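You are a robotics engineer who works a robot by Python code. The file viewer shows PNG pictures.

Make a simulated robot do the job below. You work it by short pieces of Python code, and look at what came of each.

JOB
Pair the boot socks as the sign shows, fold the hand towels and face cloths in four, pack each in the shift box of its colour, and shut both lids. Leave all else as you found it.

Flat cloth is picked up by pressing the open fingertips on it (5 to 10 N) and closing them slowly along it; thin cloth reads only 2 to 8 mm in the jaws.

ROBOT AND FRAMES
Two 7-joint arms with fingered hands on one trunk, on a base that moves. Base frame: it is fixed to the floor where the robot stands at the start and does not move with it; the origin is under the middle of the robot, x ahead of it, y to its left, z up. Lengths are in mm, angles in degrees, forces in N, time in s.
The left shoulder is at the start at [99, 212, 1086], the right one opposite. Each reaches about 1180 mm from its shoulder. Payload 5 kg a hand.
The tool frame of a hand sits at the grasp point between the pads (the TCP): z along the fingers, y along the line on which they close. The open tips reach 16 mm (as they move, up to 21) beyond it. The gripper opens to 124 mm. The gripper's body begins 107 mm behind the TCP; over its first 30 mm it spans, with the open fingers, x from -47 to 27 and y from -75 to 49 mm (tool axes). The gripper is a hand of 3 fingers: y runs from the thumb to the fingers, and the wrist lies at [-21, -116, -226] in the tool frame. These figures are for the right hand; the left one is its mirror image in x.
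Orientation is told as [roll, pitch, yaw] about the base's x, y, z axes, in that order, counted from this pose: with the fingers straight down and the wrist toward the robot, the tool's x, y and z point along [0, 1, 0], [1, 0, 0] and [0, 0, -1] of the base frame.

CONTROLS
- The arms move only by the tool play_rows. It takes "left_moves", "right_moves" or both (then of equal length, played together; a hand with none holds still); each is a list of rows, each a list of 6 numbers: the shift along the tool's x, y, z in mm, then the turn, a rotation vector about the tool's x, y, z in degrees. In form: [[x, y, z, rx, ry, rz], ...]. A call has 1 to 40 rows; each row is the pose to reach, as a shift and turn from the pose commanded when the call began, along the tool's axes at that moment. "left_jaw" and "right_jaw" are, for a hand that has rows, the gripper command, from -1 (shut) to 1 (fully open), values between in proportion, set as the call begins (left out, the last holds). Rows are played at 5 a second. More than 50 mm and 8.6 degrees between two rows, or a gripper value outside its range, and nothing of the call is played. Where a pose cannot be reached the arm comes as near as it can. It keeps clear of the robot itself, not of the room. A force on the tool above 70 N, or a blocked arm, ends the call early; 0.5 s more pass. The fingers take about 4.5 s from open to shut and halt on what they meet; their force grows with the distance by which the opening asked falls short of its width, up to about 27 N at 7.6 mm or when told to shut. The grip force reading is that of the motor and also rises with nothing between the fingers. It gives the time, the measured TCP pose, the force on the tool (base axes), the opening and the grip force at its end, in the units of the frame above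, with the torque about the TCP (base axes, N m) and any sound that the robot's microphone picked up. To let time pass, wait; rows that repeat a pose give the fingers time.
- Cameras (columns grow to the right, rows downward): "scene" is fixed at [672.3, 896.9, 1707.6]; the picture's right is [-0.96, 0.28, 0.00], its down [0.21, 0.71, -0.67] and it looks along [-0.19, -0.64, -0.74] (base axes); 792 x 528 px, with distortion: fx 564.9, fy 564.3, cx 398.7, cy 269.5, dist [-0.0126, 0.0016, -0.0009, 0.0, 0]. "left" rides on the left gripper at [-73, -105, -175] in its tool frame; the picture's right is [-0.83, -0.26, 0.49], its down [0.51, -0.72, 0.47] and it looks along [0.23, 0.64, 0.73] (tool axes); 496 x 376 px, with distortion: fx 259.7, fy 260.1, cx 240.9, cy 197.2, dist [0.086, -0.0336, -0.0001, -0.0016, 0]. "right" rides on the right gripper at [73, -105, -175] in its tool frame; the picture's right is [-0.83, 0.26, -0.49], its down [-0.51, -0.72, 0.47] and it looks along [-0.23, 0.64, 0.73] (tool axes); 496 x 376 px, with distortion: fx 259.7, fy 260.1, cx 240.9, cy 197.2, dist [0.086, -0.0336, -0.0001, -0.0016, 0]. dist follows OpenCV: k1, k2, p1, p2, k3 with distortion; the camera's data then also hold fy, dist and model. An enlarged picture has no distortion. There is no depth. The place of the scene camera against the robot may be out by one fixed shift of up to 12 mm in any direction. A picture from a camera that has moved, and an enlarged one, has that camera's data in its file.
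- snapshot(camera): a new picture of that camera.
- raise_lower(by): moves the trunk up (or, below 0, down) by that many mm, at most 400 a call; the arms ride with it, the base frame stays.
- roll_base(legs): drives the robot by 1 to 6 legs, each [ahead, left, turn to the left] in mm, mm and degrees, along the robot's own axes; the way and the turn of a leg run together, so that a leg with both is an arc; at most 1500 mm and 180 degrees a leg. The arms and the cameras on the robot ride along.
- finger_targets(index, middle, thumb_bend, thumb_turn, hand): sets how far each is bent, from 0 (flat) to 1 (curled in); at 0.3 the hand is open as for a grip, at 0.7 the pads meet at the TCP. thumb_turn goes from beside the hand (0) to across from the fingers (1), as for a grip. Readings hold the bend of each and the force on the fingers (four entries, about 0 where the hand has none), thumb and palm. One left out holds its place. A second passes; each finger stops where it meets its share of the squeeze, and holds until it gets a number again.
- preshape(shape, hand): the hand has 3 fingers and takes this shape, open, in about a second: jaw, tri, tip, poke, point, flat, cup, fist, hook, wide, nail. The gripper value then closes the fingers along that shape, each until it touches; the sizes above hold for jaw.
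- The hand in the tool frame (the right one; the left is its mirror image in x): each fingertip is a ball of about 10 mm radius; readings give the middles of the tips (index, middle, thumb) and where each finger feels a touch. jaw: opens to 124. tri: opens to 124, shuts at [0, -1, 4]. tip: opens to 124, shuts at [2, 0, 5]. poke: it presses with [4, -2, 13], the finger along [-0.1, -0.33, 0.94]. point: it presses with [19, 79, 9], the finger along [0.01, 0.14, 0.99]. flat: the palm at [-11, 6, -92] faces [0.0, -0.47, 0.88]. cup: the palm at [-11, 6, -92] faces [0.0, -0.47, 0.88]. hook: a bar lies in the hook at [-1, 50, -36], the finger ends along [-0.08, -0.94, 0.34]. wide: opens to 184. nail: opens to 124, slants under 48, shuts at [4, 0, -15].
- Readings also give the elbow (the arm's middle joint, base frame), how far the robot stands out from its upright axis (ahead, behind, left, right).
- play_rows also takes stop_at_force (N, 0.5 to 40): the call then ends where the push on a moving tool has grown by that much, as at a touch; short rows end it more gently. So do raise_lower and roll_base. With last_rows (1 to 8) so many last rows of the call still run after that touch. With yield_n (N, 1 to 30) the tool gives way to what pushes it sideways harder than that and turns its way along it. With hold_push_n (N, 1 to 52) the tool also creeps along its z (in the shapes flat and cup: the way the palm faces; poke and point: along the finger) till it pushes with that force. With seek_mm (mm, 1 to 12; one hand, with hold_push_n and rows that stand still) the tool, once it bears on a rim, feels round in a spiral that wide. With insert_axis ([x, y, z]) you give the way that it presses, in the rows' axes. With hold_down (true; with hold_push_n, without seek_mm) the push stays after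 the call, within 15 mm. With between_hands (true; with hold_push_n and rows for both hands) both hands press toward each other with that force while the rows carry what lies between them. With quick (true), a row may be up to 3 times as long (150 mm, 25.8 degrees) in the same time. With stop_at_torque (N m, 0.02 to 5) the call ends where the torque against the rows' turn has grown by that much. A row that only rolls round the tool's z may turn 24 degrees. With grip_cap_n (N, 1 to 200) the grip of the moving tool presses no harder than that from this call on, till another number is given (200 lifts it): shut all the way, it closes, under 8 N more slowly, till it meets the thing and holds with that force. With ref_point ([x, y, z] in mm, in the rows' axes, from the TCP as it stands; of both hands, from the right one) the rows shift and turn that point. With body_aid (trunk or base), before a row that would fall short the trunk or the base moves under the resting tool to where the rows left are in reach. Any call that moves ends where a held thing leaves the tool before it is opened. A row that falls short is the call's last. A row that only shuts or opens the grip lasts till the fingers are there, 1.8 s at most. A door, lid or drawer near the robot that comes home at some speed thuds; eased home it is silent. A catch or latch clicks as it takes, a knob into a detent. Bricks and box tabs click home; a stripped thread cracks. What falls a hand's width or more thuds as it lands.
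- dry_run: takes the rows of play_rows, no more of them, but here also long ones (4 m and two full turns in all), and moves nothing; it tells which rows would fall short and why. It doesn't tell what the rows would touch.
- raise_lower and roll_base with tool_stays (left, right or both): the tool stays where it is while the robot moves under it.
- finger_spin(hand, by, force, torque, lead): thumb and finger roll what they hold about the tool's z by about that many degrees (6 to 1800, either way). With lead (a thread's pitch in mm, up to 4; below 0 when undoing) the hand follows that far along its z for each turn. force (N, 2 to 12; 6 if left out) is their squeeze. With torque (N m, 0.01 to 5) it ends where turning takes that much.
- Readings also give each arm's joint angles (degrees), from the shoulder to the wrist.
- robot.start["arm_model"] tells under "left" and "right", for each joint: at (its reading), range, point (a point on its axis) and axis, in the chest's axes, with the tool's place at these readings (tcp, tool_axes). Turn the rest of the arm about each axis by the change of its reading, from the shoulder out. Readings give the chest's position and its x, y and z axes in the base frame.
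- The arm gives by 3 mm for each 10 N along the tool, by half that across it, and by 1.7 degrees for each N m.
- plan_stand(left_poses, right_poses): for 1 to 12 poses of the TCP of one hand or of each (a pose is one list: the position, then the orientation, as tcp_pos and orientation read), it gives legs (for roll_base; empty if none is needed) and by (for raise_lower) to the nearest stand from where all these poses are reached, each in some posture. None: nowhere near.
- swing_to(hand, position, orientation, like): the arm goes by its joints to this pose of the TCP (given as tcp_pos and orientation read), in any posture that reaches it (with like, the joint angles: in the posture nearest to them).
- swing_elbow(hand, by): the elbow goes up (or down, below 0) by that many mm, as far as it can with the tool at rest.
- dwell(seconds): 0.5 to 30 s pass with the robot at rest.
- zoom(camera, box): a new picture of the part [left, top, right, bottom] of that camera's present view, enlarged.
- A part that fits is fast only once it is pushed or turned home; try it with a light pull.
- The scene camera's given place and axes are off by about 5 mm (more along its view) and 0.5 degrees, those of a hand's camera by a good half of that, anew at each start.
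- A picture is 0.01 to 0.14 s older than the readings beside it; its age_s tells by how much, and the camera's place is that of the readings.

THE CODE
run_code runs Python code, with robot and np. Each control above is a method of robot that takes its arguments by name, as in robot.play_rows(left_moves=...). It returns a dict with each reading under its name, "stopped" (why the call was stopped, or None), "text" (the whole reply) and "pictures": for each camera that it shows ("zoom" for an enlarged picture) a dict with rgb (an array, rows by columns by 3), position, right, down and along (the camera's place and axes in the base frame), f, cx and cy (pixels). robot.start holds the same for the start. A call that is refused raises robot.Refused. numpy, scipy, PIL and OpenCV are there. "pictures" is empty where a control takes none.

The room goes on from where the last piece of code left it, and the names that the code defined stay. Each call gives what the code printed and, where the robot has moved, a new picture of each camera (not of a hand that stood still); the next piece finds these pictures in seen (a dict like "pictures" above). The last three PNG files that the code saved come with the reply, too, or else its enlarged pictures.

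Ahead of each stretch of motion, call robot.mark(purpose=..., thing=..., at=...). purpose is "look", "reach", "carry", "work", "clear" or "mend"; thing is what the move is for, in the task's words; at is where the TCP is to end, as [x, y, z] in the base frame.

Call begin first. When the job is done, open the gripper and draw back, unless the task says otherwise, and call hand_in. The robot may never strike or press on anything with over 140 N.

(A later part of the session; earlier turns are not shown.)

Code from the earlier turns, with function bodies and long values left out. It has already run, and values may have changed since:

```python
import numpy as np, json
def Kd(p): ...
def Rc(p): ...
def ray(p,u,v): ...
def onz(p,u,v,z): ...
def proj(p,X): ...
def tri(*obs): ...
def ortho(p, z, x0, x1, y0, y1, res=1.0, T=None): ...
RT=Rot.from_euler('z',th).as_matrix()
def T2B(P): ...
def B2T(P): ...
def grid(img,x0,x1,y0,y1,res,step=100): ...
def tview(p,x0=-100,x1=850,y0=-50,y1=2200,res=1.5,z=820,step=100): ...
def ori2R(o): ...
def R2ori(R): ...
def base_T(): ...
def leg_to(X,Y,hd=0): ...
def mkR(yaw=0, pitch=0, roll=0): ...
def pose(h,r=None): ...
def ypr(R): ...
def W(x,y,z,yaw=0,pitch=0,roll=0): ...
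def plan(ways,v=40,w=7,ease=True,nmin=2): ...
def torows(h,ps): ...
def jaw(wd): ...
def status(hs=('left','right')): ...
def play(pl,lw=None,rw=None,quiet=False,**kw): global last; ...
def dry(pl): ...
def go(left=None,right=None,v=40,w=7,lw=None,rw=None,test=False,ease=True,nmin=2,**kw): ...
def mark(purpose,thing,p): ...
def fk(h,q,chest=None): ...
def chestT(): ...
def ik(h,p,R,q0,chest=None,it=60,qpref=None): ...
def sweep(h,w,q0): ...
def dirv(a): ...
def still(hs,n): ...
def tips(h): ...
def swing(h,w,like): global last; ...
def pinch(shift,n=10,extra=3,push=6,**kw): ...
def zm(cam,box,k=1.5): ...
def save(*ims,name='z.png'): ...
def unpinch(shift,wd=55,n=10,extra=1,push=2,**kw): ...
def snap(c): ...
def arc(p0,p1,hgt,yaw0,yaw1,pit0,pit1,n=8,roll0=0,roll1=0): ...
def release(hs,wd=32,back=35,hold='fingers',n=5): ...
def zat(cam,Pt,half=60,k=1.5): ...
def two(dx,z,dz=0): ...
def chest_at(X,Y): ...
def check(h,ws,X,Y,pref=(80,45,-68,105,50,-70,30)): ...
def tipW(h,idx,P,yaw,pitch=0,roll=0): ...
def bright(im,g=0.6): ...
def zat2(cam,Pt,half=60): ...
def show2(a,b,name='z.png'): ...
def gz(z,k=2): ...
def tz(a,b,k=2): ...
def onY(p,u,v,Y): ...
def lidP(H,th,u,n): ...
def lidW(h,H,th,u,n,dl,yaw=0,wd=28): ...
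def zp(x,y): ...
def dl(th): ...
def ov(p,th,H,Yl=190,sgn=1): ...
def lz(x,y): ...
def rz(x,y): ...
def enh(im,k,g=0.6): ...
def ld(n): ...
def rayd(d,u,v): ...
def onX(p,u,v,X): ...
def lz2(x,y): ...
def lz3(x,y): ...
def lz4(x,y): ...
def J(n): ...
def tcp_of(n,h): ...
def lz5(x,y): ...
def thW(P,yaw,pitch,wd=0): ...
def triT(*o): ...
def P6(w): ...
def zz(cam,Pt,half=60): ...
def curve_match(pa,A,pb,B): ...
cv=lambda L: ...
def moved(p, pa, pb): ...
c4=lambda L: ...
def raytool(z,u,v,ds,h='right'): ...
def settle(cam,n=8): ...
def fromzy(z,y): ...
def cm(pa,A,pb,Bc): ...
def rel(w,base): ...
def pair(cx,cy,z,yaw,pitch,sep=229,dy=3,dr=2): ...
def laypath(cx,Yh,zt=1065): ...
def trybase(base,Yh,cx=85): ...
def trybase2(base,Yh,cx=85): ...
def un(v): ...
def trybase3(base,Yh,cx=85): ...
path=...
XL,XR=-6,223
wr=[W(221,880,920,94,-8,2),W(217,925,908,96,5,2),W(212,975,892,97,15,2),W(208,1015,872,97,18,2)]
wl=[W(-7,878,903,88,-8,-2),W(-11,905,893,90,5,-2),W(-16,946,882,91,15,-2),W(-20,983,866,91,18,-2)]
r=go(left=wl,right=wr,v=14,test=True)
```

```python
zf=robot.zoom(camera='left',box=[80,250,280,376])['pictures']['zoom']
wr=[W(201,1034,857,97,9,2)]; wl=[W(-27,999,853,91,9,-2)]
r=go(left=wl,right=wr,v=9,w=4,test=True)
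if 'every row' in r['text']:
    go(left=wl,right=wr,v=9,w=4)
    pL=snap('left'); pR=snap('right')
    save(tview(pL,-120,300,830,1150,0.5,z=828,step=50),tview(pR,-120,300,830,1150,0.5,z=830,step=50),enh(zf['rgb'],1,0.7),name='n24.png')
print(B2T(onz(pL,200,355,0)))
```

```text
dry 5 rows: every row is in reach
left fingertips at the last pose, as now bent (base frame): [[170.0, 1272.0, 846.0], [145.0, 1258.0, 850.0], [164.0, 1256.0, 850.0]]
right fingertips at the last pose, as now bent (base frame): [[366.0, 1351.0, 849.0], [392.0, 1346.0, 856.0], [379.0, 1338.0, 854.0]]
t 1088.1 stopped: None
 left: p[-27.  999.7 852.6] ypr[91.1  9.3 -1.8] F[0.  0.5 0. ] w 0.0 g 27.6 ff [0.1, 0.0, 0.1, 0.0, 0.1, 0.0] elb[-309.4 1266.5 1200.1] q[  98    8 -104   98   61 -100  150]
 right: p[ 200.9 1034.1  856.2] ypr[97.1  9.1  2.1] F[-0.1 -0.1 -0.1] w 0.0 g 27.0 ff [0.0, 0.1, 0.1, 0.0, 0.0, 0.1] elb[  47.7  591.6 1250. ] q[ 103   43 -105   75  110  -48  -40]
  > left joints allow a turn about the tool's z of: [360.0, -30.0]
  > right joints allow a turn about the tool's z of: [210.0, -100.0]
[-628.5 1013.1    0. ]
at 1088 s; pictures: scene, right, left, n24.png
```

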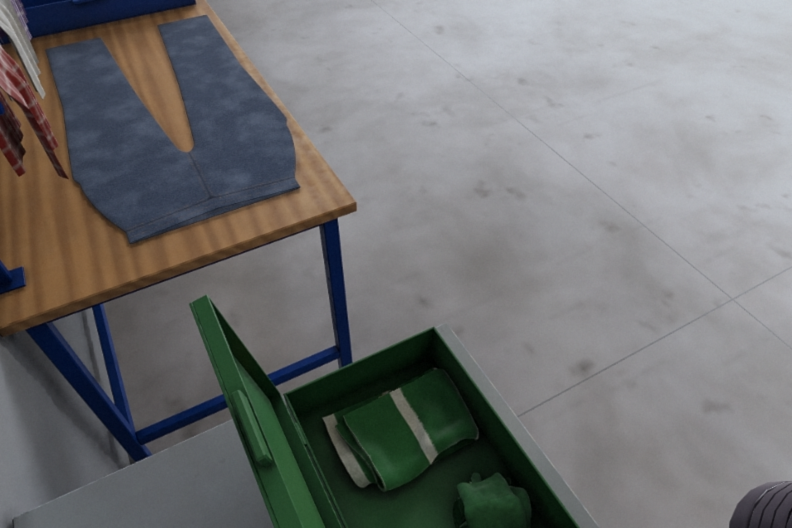

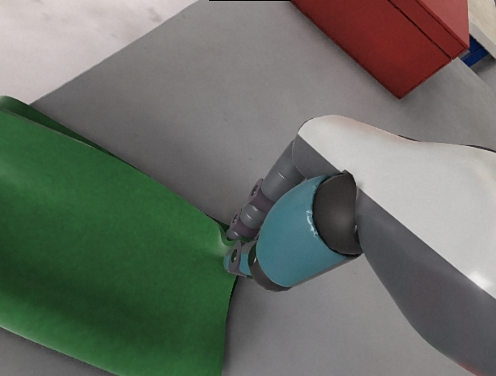

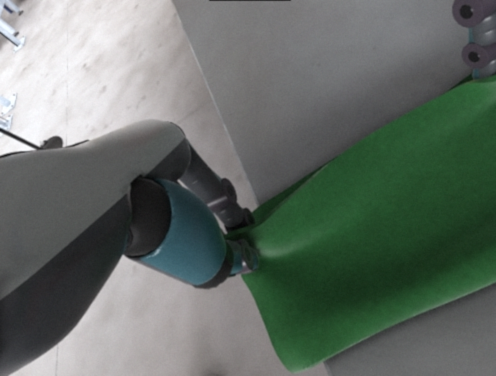

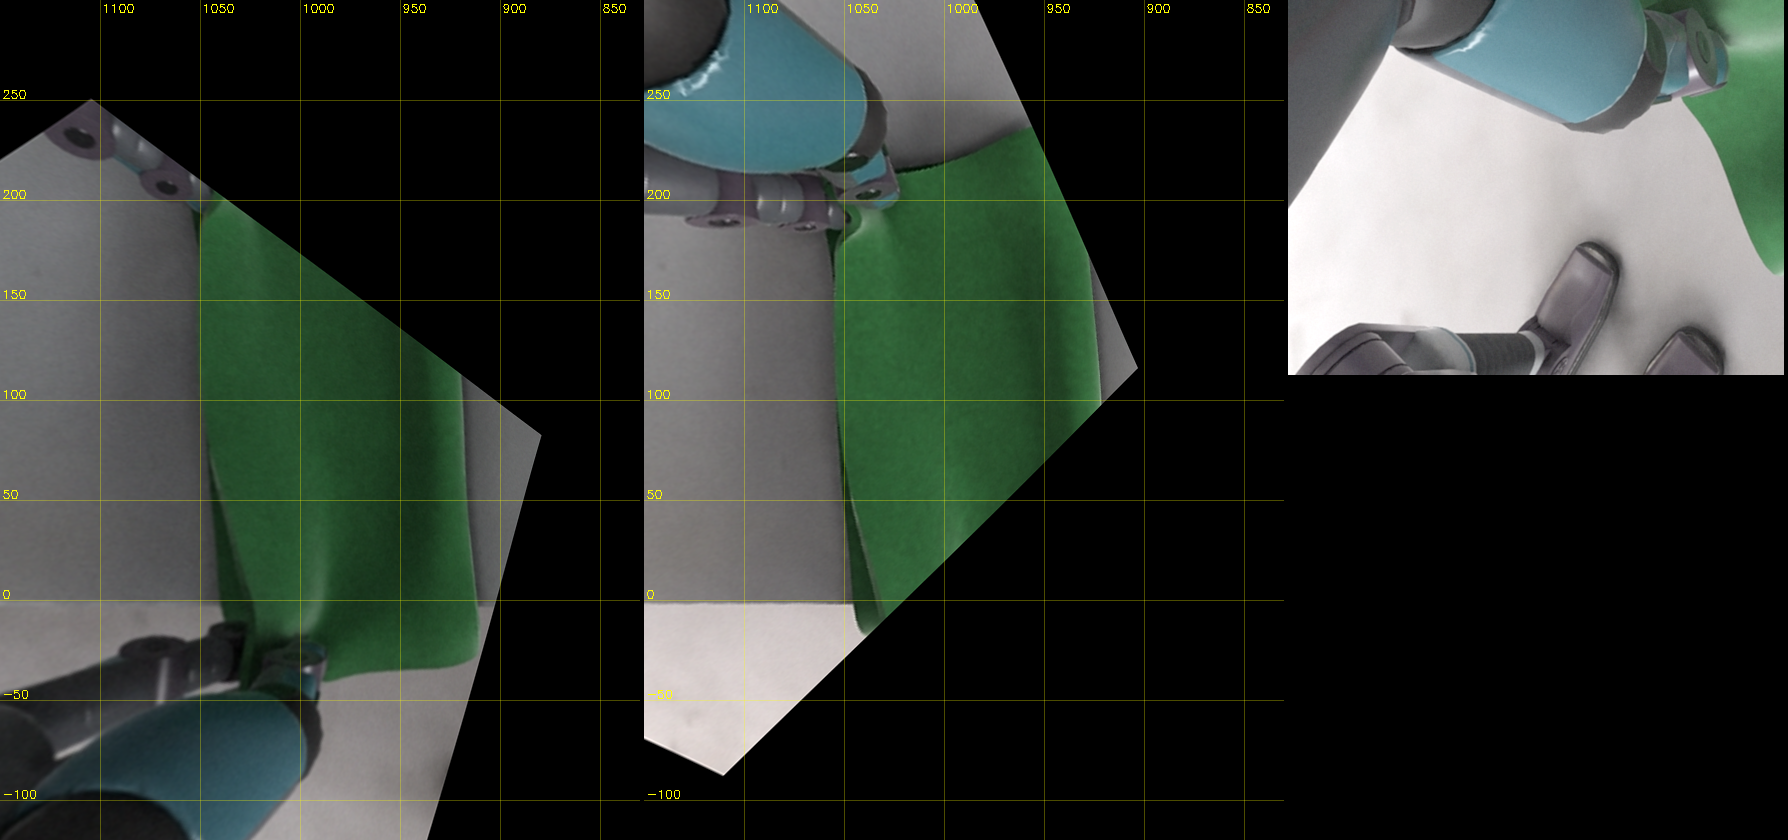

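```python
pl={}
for h,yw,rl in (('left',91,-2),('right',97,2)):
    p,R=pose(h); d=np.array([np.cos(np.radians(95)),np.sin(np.radians(95)),0])
    pl[h]=[(p+d*26*(i+1)/10+np.array([0,0,0.2*(i+1)]),mkR(yw,9-13*(i+1)/10,rl)) for i in range(10)]
    pl[h]+=[(pl[h][-1][0]+d*a+np.array([0,0,b]),mkR(yw,-4,rl)) for a,b in ((3,6),(6,18),(8,38),(8,60),(8,75))]
r=dry(pl)
mark('clear','green face cloth',pl['right'][-1][0])
play(pl,lw=48,rw=48)
pL=snap('left'); pR=snap('right')
save(tview(pL,-120,300,830,1150,0.5,z=828,step=50),tview(pR,-120,300,830,1150,0.5,z=830,step=50),name='n25.png')
```

```text
dry 15 rows: every row is in reach
left fingertips at the last pose, as now bent (base frame): [[160.0, 1306.0, 925.0], [135.0, 1291.0, 927.0], [154.0, 1289.0, 926.0]]
right fingertips at the last pose, as now bent (base frame): [[355.0, 1385.0, 928.0], [382.0, 1379.0, 932.0], [368.0, 1372.0, 929.0]]
t 1092.3 stopped: None
 left: p[ -30.1 1033.1  930.2] ypr[90.8 -4.3 -2. ] F[ 0.1  0.5 -0.1] w 46.5 g 0.0 ff [0.1, 0.1, 0.1, 0.0, 0.0, 0.0] elb[-285.4 1254.8 1282. ] q[ 109    5 -108  102   65 -109  153]
 right: p[ 196.9 1067.2  933.2] ypr[96.8 -3.9  2.1] F[-0.1 -0.4 -0.5] w 49.2 g 0.1 ff [0.1, 0.1, 0.0, 0.1, 0.1, 0.0] elb[  45.4  558.5 1254.9] q[103  48 -97  79 117 -44 -44]
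  > left joints allow a turn about the tool's z of: [130.0, -20.0]
  > right joints allow a turn about the tool's z of: [20.0, -130.0]
at 1092 s; pictures: scene, right, left, n25.png
```

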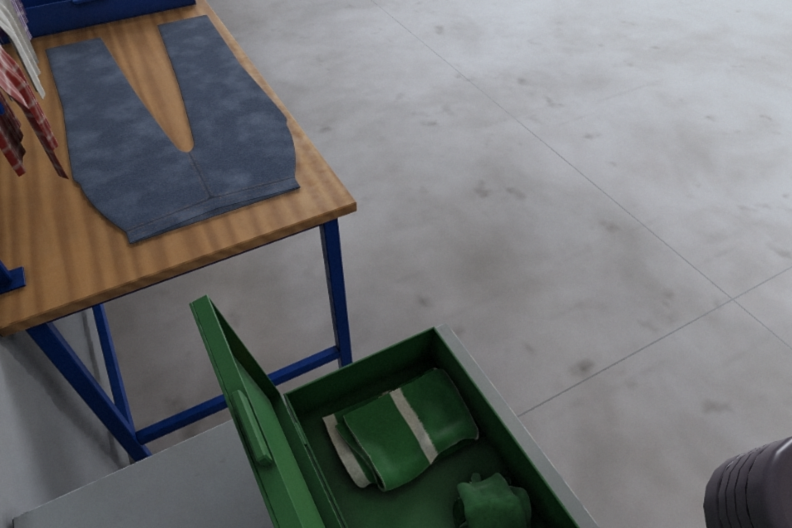

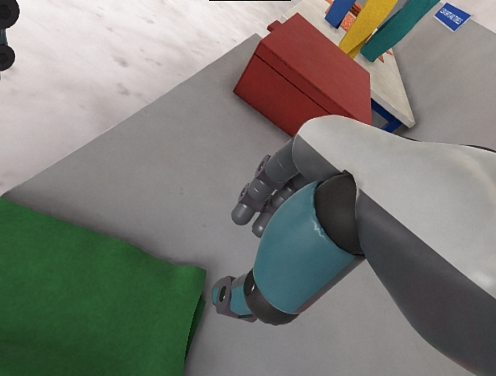

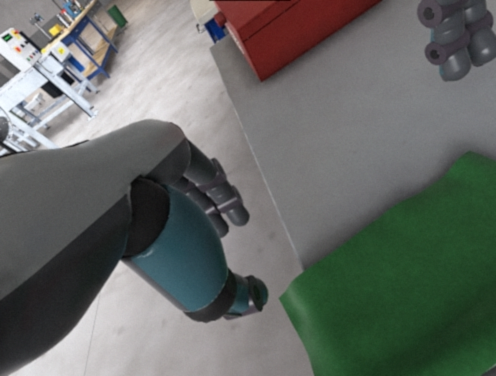

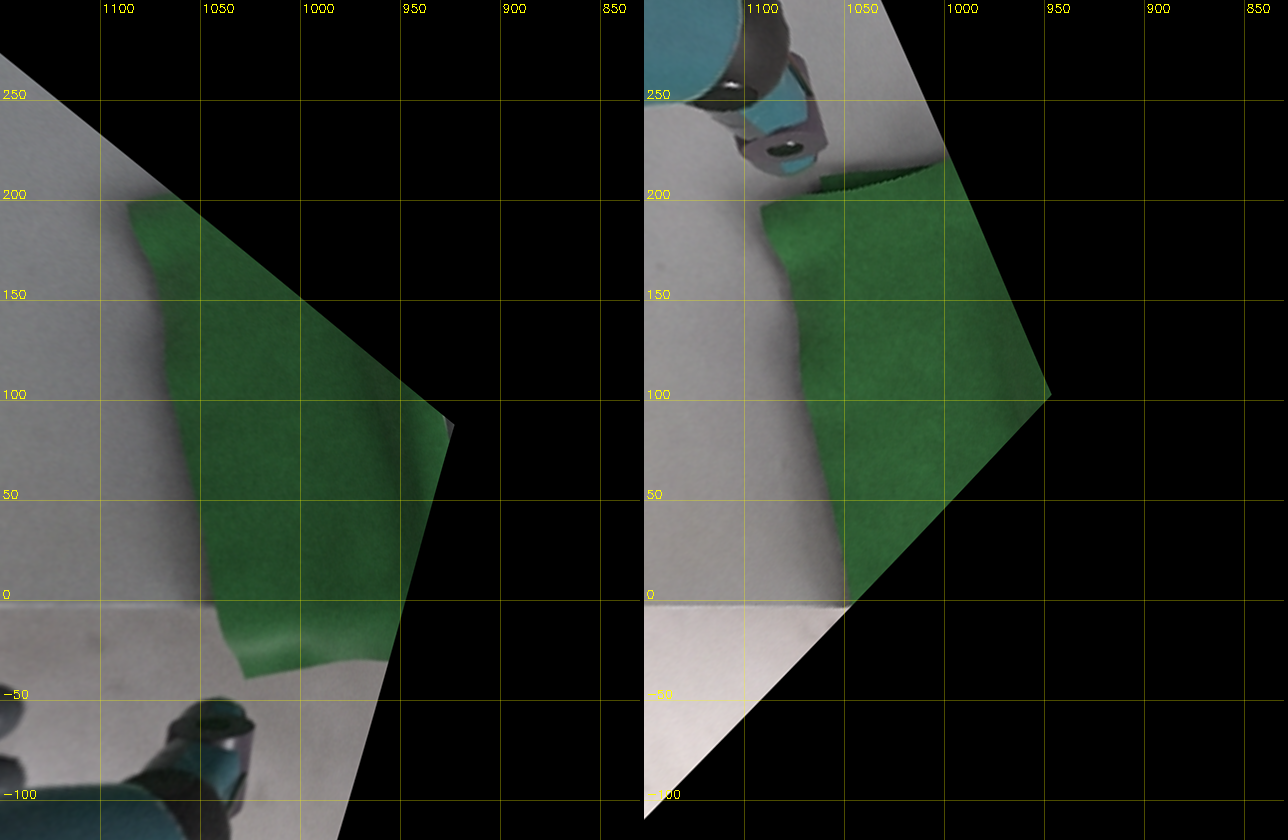

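```python
wl=[W(-45,1150,975,55,-8),W(-45,1250,975,5,-10),W(-40,1290,970,-40,-10)]
wr=[W(185,1035,985,82,-10),W(30,980,975,40,-38),W(-115,958,845,7,-75)]
r=go(left=wl,right=wr,v=35,test=True)
for base in [(-594,769,35),(-700,850,20),(-720,950,5),(-740,900,10)]:
    L=[rel(x,base) for x in wl+[wl[-1]]*4]
    Rr=[rel(x,base) for x in wr+[W(-25,970,815,7,-85),W(30,975,930,7,-40),W(170,995,865,7,15),W(200,1000,860,7,5)]]
    r=robot.dry_run(left_moves=torows('left',L),right_moves=torows('right',Rr))
    print(base,[l[:260] for l in r['text'].split('\n') if 'fingertips' not in l][:6])
```

```text
dry 21 rows: every row is in reach
left fingertips at the last pose, as now bent (base frame): [[112.0, 1521.0, 971.0], [122.0, 1542.0, 970.0], [55.0, 1560.0, 959.0]]
right fingertips at the last pose, as now bent (base frame): [[95.0, 1216.0, 876.0], [103.0, 1193.0, 876.0], [80.0, 1202.0, 810.0]]
(-594, 769, 35) ['every row is in reach']
(-700, 850, 20) ['every row is in reach']
(-720, 950, 5) ['every row is in reach']
(-740, 900, 10) ['every row is in reach']
at 1092 s; pictures: scene
```

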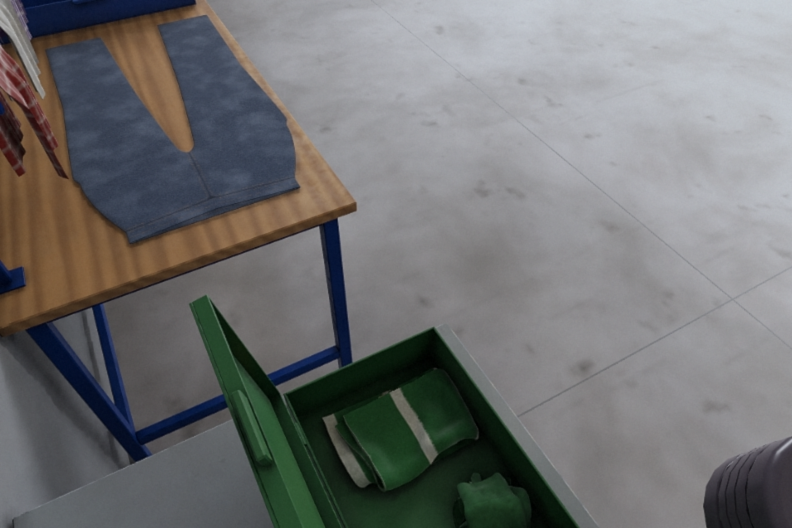

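```python
mark('reach','green face cloth',[-25,970,815])
go(left=wl,right=wr,v=35,rw=56)
pL=snap('left'); pR=snap('right')
za=zz('right',[-30,975,815],75); zb=zz('left',[-10,975,815],55)
save(enh(za['rgb'],2,0.7),enh(zb['rgb'],2,0.7),name='n26.png')
```

```text
t 1098.0 stopped: None
 left: p[ -39.7 1289.7  969.7] ypr[-40.2 -10.2  -0.1] F[ 0.8  0.1 -0.3] w 46.5 g 0.0 ff [0.0, 0.1, 0.0, 0.0, 0.0, 0.1] elb[-570.  1439.6 1284.8] q[ 108   47 -103   91  125  -38  -53]
 right: p[-114.   958.2  844.9] ypr[  6.7 -75.2   0.5] F[ 0.9  0.5 -0.2] w 55.1 g 0.1 ff [0.0, 0.0, 0.1, 0.0, 0.0, 0.0] elb[-215.3  499.4  894.1] q[  33   32  -77  109  -91 -106   94]
  > left joints allow a turn about the tool's z of: [140.0, -20.0]
  > right joints allow a turn about the tool's z of: [100.0, -260.0]
at 1098 s; pictures: scene, right, left, n26.png
```

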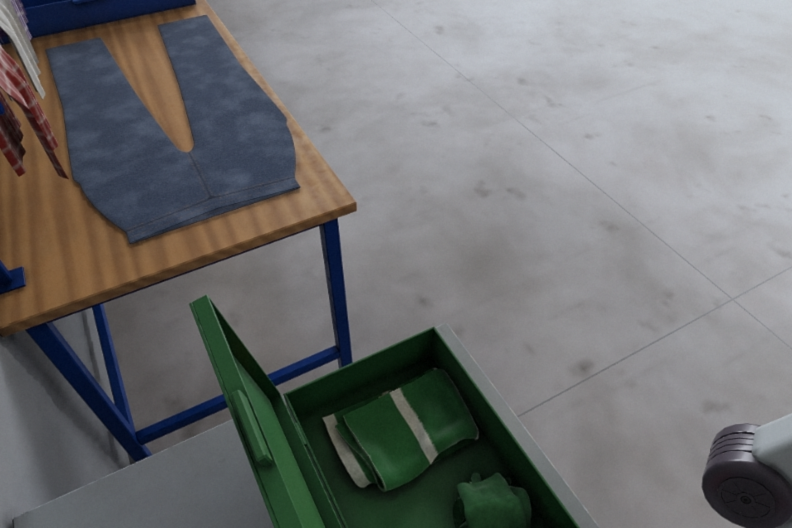

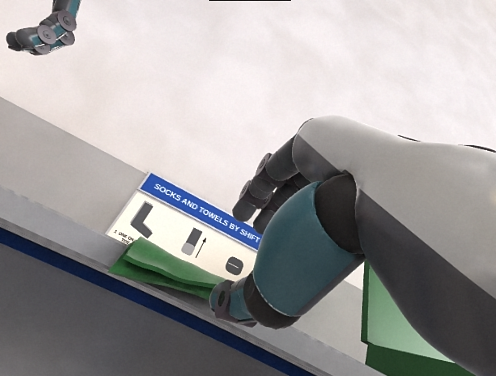

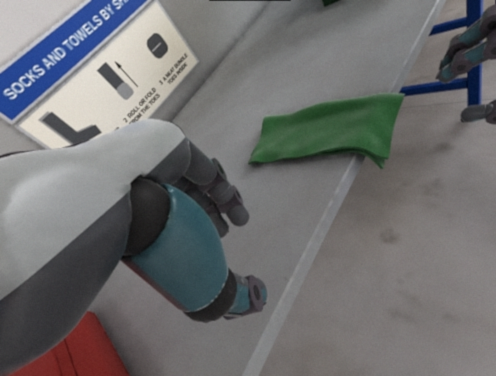

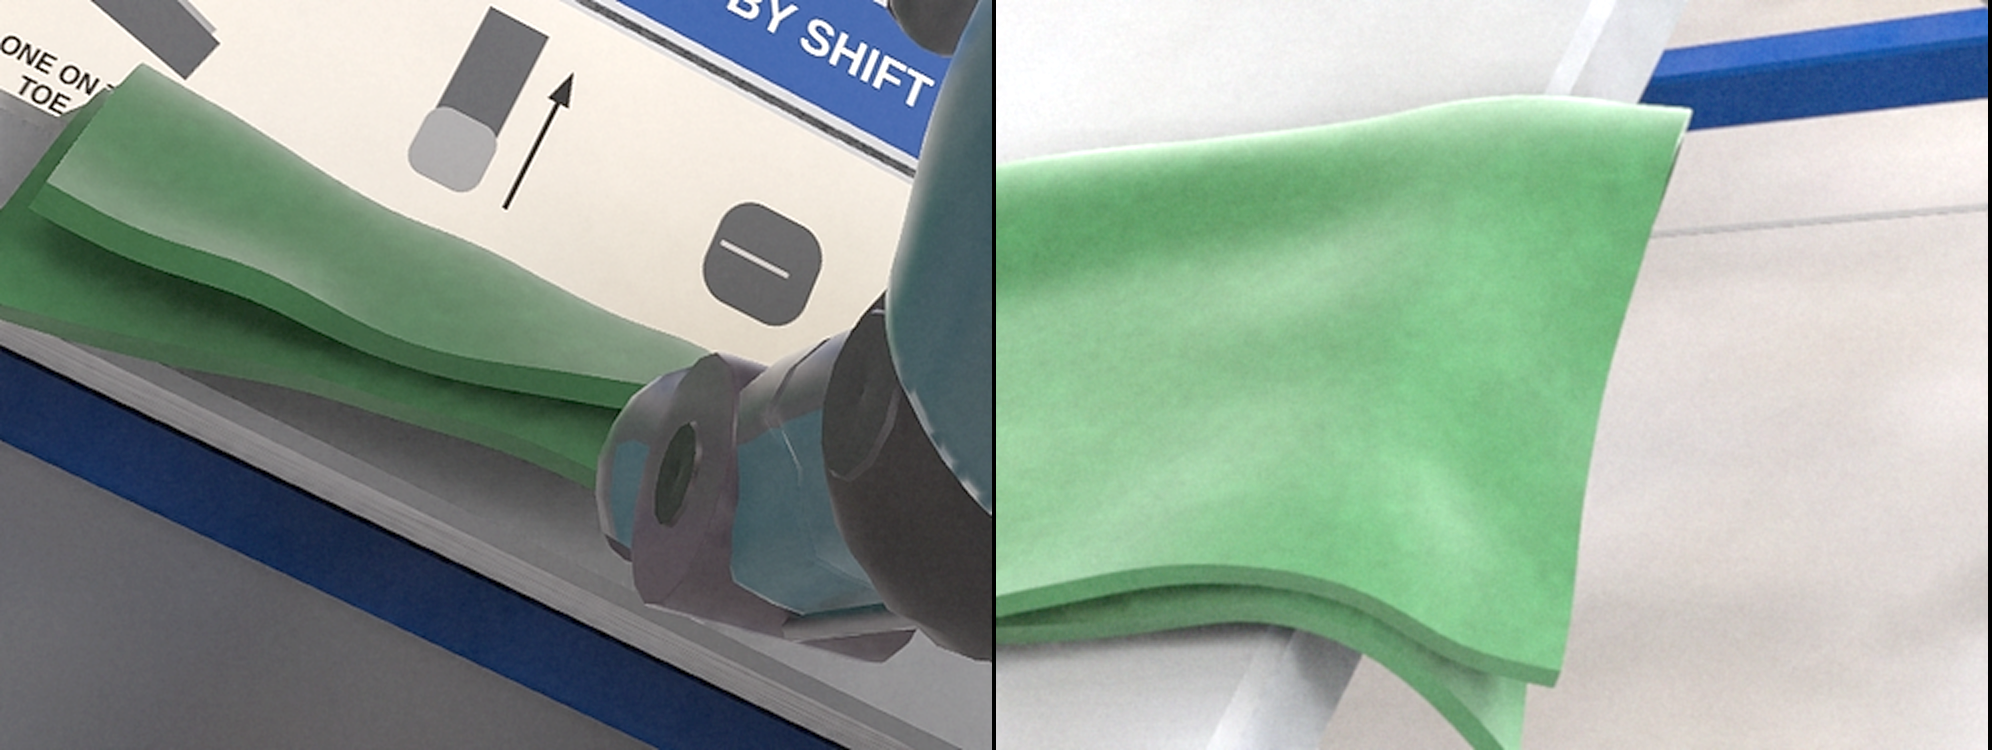

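```python
print('top corner',triT((za,20,98),(zb,(1557-996)/2,678/2)))
print('top edge')
for X,e in cm(za,c4([(120,240),(250,290),(350,345),(450,375),(550,390),(630,397)]),zb,cv([(1558,675),(1575,570),(1590,450),(1615,350),(1650,240),(1690,120)])): print(X,e)
zc=zz('left',[-30,1010,800],35)
save(enh(zc['rgb'],2,0.7),name='n27.png')
print('lower corner', triT((pR,108,270),(pL,381,170)))
# table edge from right cam: assume X=-5 -> z of the top and bottom of the edge face
for uv in [(0,185),(0,217),(0,228),(0,244)]:
    o,r_=ray(pR,*uv); o=B2T(o); r_=RT.T@r_; print(uv,(o+r_*(-5-o[0])/r_[0]).round(0))
print(B2T(pR['position']))
for uv in [(400,405),(500,440),(590,478)]:
    o,r_=ray(za,uv[0]/2,uv[1]/2); o=B2T(o); r_=RT.T@r_; print('lower edge',[(o+r_*(X-o[0])/r_[0]).round(0) for X in (-35,-45)])
for uv in [(1548,92),(1600,0),(1215,745),(1295,632)]: print('edge',B2T(onz(zb,(uv[0]-996)/2,uv[1]/2,820)).round(0))
```

```text
top corner (array([ -42.2, 1045.2,  811.4]), [1.9, 1.9])
top edge
[ -39.2 1034.1  809.6] [0.0, 0.0]
[ -35.3 1014.2  811.4] [0.1, 0.1]
[-31.  997.1 810.8] [0.1, 0.1]
[-28.7 981.3 813.1] [0.1, 0.1]
[-28.1 965.9 817.6] [0.1, 0.1]
[-28.4 953.7 821.9] [0.0, 0.0]
lower corner (array([ -32.4, 1053.2,  795.3]), [1.3, 1.3])
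(0, 185) [  -5. 1191.  826.]
(0, 217) [  -5. 1170.  799.]
(0, 228) [  -5. 1163.  791.]
(0, 244) [  -5. 1154.  778.]
[-317.6 1007.2  789.6]
lower edge [array([-35., 987., 806.]), array([-45., 987., 805.])]
lower edge [array([-35., 971., 807.]), array([-45., 972., 807.])]
lower edge [array([-35., 956., 808.]), array([-45., 957., 807.])]
edge [  5. 902. 820.]
edge [  4. 875. 820.]
edge [   3. 1069.  820.]
edge [  -1. 1042.  820.]
at 1098 s; pictures: n27.png
```

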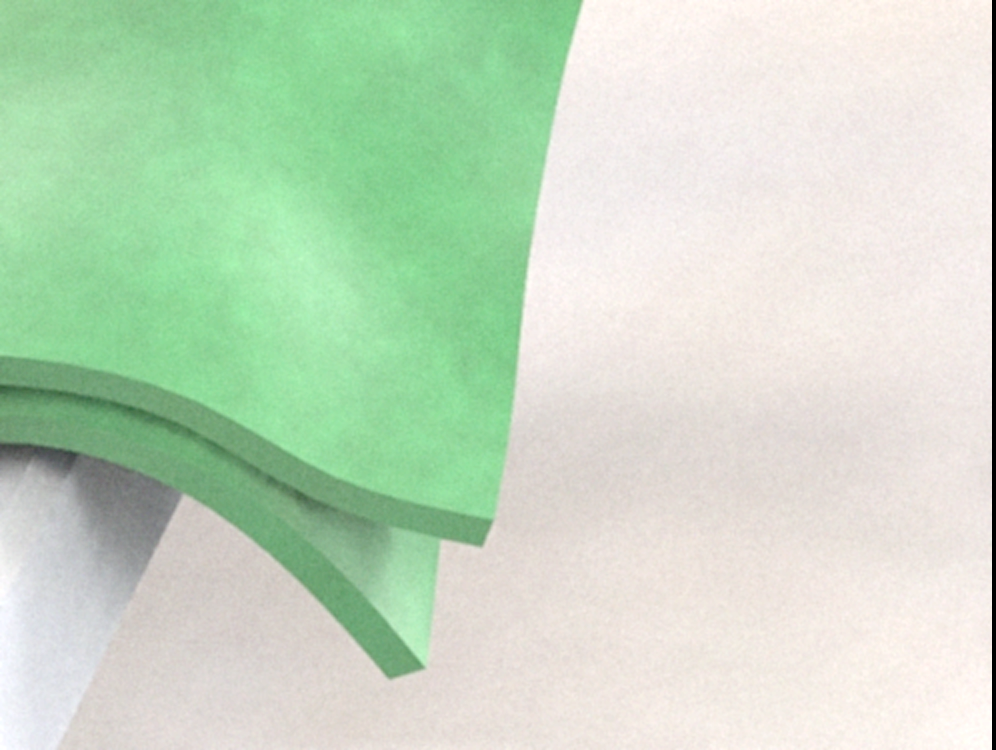

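```python
wr=[W(-70,975,823,7,-80),W(-23,982,823,7,-80)]
r=go(right=wr,test=True)
if 'every row' in r['text']:
    go(right=[wr[0]],v=20)
    go(right=[wr[1]],v=6,stop_at_force=3)
    za=zz('right',[-25,982,815],60); zb=zz('left',[-20,982,815],40)
    save(enh(za['rgb'],2,0.7),enh(zb['rgb'],2,0.7),name='n28.png'); print(tips('right'))
```

```text
dry 4 rows: every row is in reach
right fingertips at the last pose, as now bent (base frame): [[177.0, 1258.0, 859.0], [185.0, 1235.0, 859.0], [166.0, 1246.0, 783.0]]
t 1099.2 stopped: None
 right: p[-69.7 975.3 822.9] ypr[  6.3 -79.9   0.4] F[ 0.5  0.5 -0.1] w 55.1 g 0.1 ff [0.1, 0.0, 0.0, 0.1, 0.1, 0.0] elb[-236.8  509.1  882.1] q[  30   29  -69  100  -96 -100  100]
  > right joints allow a turn about the tool's z of: [90.0, -260.0]
t 1101.6 stopped: None
 right: p[-22.3 981.9 822.3] ypr[  7.2 -79.9   0.1] F[-0.1 -0.2  0. ] w 55.1 g 0.1 ff [0.0, 0.1, 0.1, 0.0, 0.1, 0.0] elb[-219.6  512.5  889.1] q[ 32  30 -67  98 -93 -97 103]
  > right joints allow a turn about the tool's z of: [90.0, -260.0]
[[-11.3 990.8 858.2]
 [ -9.3 967.3 858.7]
 [-25.1 981.9 782.3]]
at 1102 s; pictures: scene, right, n28.png
```

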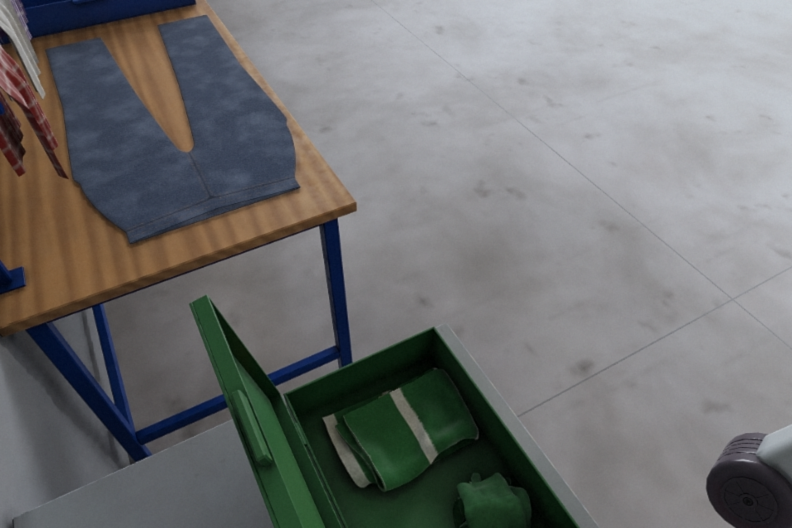

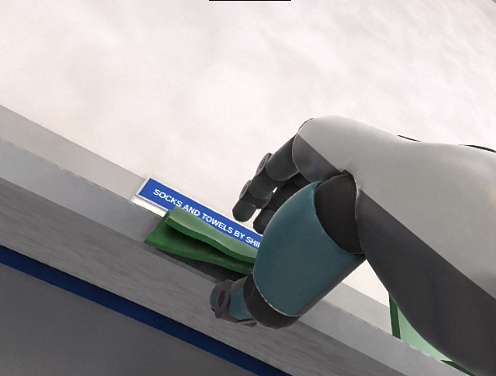

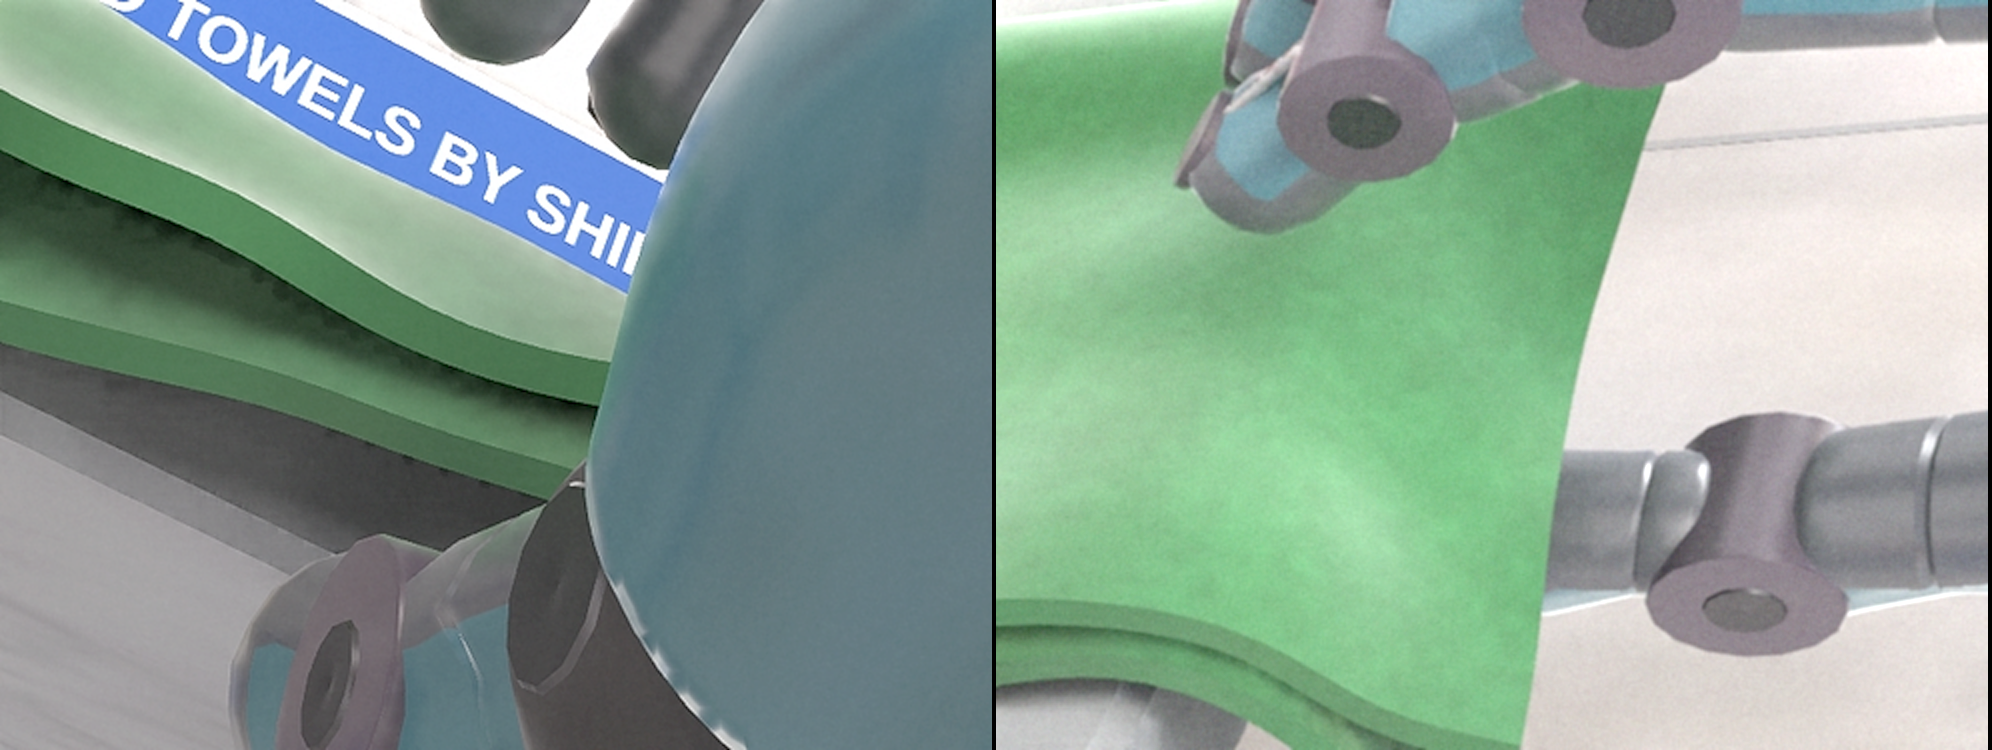

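```python
pRb=snap('right')
print('lower corner',triT((pR,108,270),(pRb,144,242)))
def plane_of(p,a,b):
    o,r1=ray(p,*a); _,r2=ray(p,*b); n=np.cross(r1,r2); n/=np.linalg.norm(n); return B2T(o),RT.T@n
save(enh(pR['rgb'][150:376,0:420],2.3,0.6),enh(pRb['rgb'][90:376,0:420],2.3,0.6),name='n29.png')
for uv in [(400,432),(500,470)]:
    o,r_=ray(za,uv[0]/2,uv[1]/2); o=B2T(o); r_=RT.T@r_; print('lower edge',[(o+r_*(X-o[0])/r_[0]).round(1) for X in (-20,-30,-40)])
for uv in [(0,395),(0,440),(280,575)]:
    o,r_=ray(za,uv[0]/2,uv[1]/2); o=B2T(o); r_=RT.T@r_; print('table bottom edge',[(o+r_*(X-o[0])/r_[0]).round(1) for X in (5,-5,-15)])
```

```text
lower corner (array([ -32.2, 1053.6,  794.2]), [0.7, 0.7])
lower edge [array([-20. , 987.7, 807.8]), array([-30. , 989.9, 805. ]), array([-40. , 992. , 802.1])]
lower edge [array([-20. , 977.2, 808.7]), array([-30. , 979.9, 805.8]), array([-40. , 982.5, 803. ])]
table bottom edge [array([   5. , 1022.4,  800.5]), array([  -5. , 1022.8,  798.2]), array([ -15. , 1023.2,  796. ])]
table bottom edge [array([   5. , 1020.4,  796.5]), array([  -5. , 1020.8,  794.4]), array([ -15. , 1021.3,  792.4])]
table bottom edge [array([  5. , 988.5, 796.2]), array([ -5. , 990.4, 794.2]), array([-15. , 992.3, 792.2])]
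at 1102 s; pictures: n29.png
```

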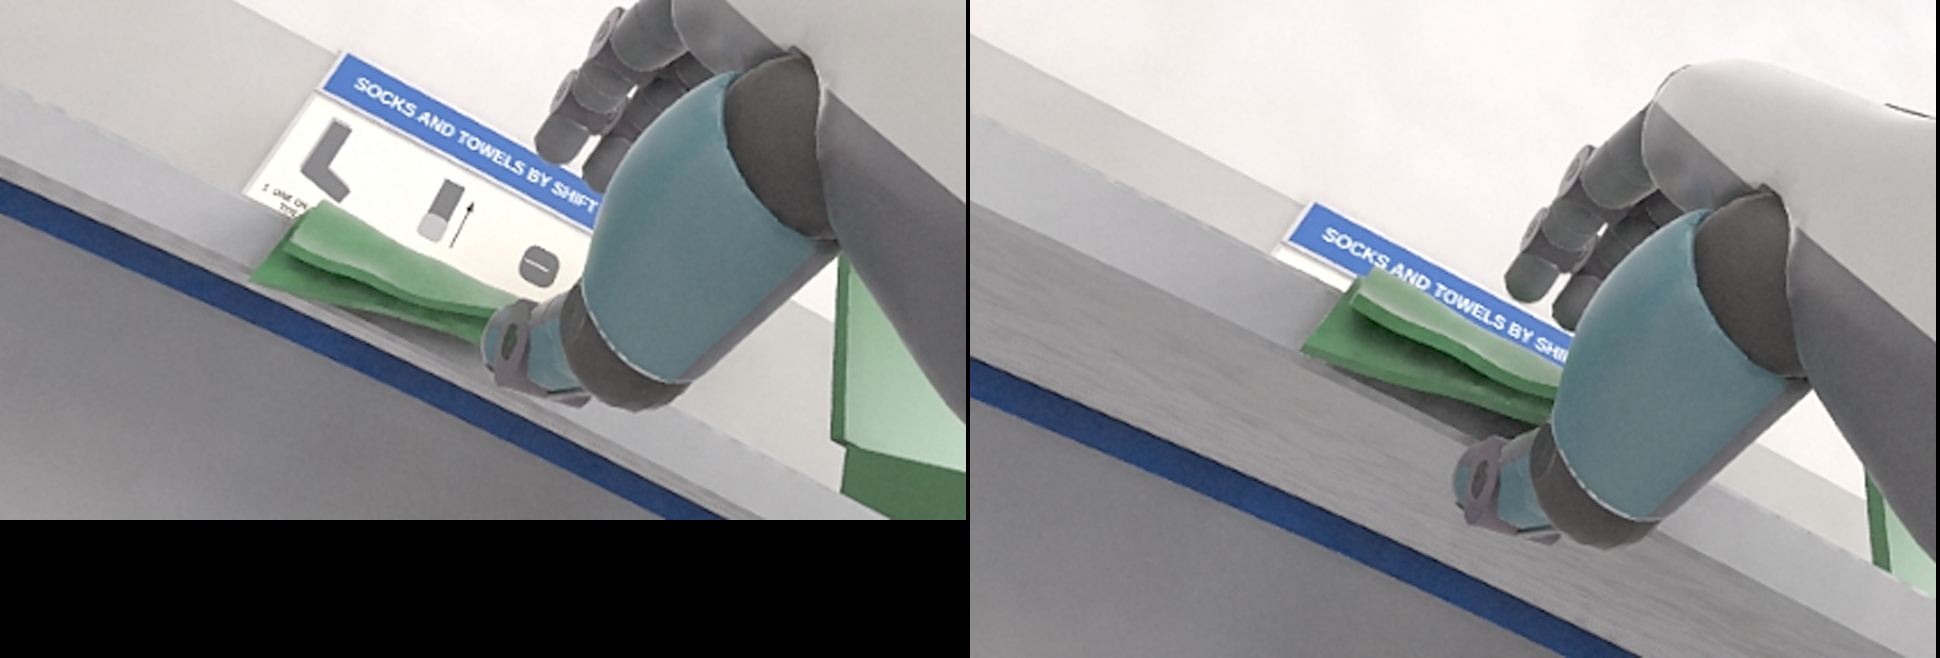

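```python
p,R=pose('right'); R=mkR(7,-80,0)
pl={'right':[(p+np.array([4*min(1,(i+1)/2),0.5,7*min(1,max(0,i-1)/7)]),R) for i in range(12)]}
play(pl,rw=0)
za=zz('right',[-20,982,829],60); zb=zz('left',[-20,982,825],50)
save(enh(za['rgb'],2,0.7),enh(zb['rgb'],2,0.7),name='n30.png'); print(tips('right'))
```

```text
t 1104.5 stopped: None
 right: p[-21.6 982.4 830.4] ypr[  8.  -80.1  -1.1] F[-6.3 -0.1  0.9] w 0.0 g 18.6 ff [0.0, 0.0, 0.1, 0.0, 6.1, 0.0] elb[-218.6  512.4  889.9] q[ 32  30 -66  99 -93 -97 102]
  > left_mean force: [0.53, 0.4, -0.18]
  > right_mean force: [-5.03, -1.04, 0.79]
  > right_touch: [-, -, [-9.1, -19.3, 17.0]]
  > right joints allow a turn about the tool's z of: [90.0, -260.0]
[[-15.4 990.9 836.1]
 [-11.8 967.7 838. ]
 [-18.3 982.6 815.2]]
at 1105 s; pictures: scene, right, n30.png
```

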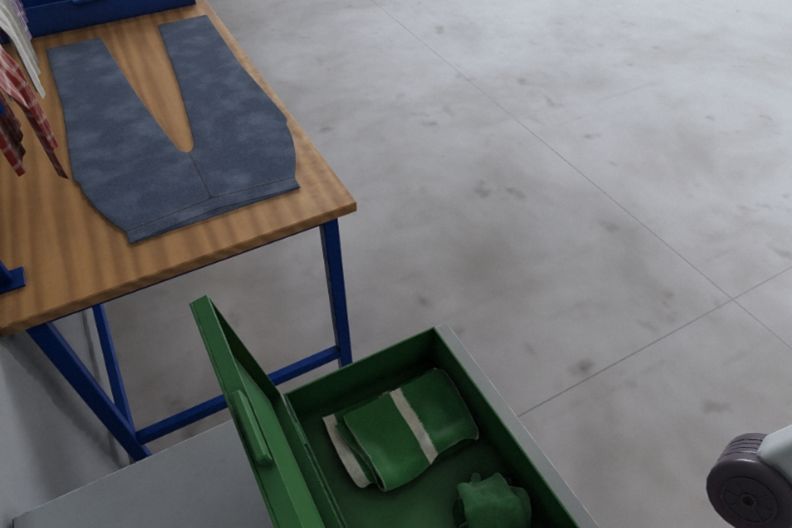

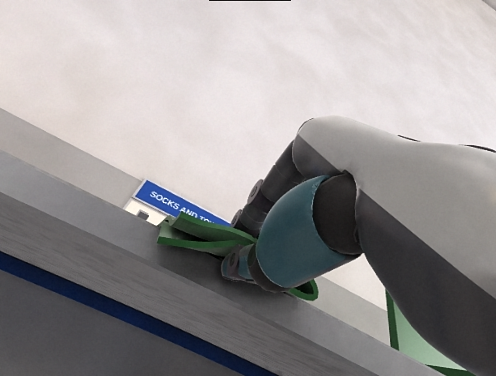

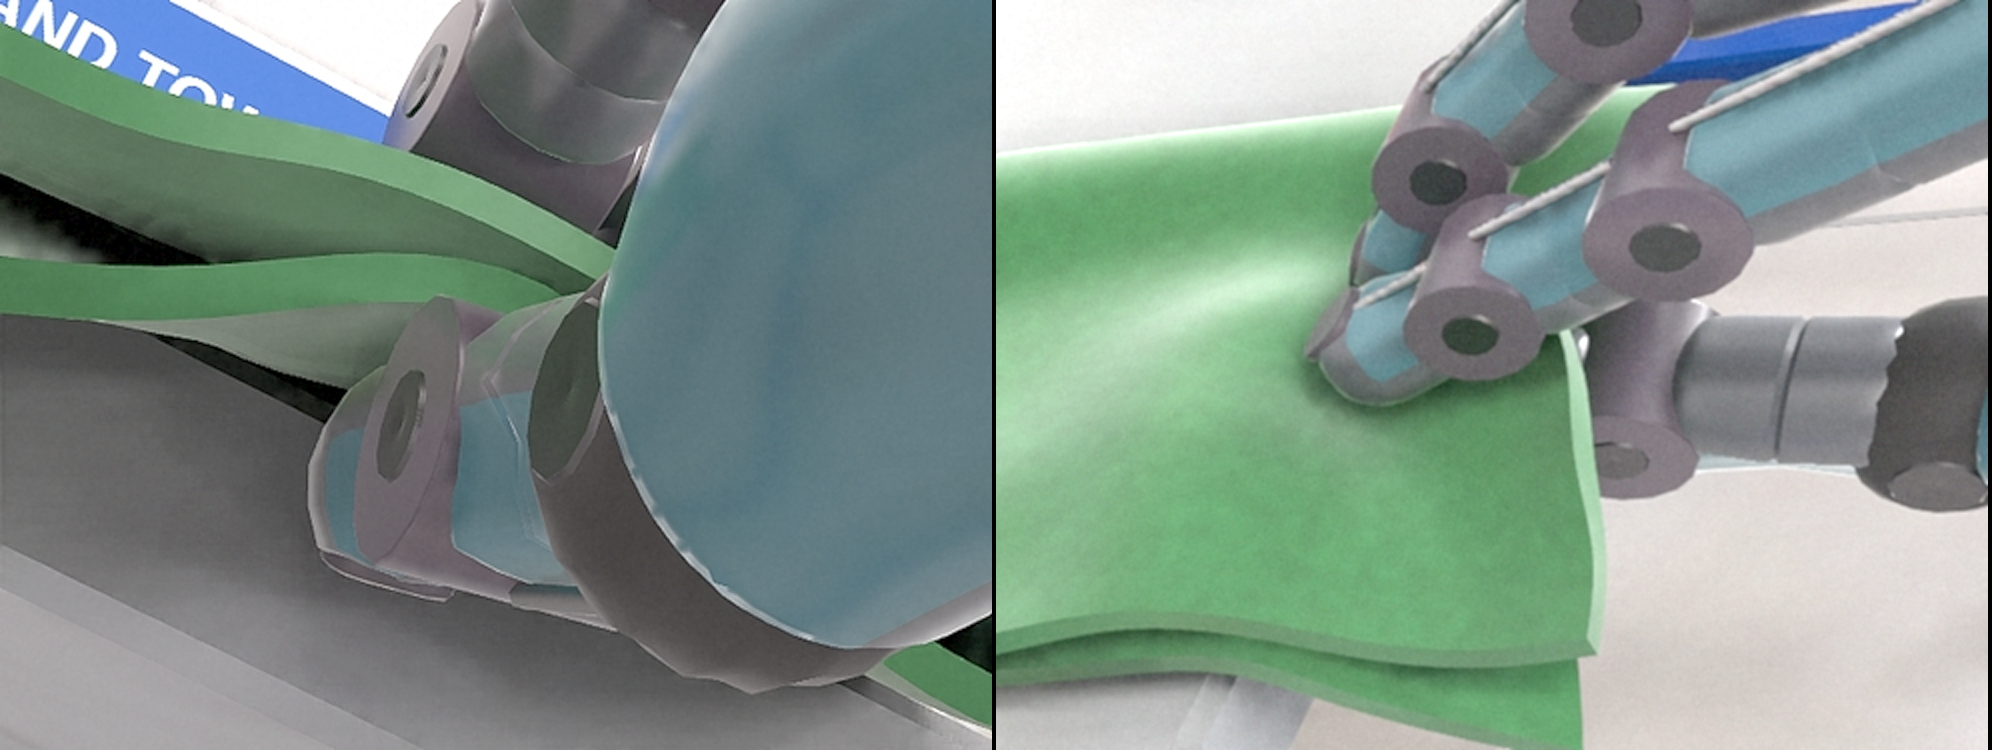

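```python
Yx=lambda x: 982.4+(x+21)*0.12
def Wf(x,z,pt,dy=0,yaw=7): return W(x,Yx(x)+dy,z,yaw,pt,0)
wr=[Wf(-31,834,-79),Wf(-46,862,-62),Wf(-50,903,-36),Wf(-18,918,-7),Wf(16,918,10)]
wr2=[Wf(58,904,21),Wf(92,882,22)]
r=go(right=wr+wr2+[Wf(118,862,10)],v=14,test=True)
if 'every row' in r['text']:
    mark('work','green face cloth',[118,Yx(118),862])
    go(right=wr,v=12,w=5,rw=0)
    pL=snap('left'); pR=snap('right')
    zb=zz('left',[70,1000,850],95)
    save(enh(zb['rgb'],2,0.7),tview(pR,-120,300,860,1150,0.56,z=830,step=50),name='n31.png')
```

```text
dry 24 rows: every row is in reach
right fingertips at the last pose, as now bent (base frame): [[308.0, 1303.0, 854.0], [314.0, 1281.0, 854.0], [292.0, 1289.0, 859.0]]
t 1109.7 stopped: None
 right: p[ 19.4 986.3 917.6] ypr[ 6.9 10.1  0.2] F[-0.3 -1.  -0.2] w 0.0 g 12.6 ff [0.0, 0.0, 0.0, 0.0, 0.0, 0.0] elb[-156.5  604.   910.9] q[  44   23  -24  120   11 -115   55]
  > right joints allow a turn about the tool's z of: [0.0, -250.0]
at 1110 s; pictures: scene, right, n31.png
```

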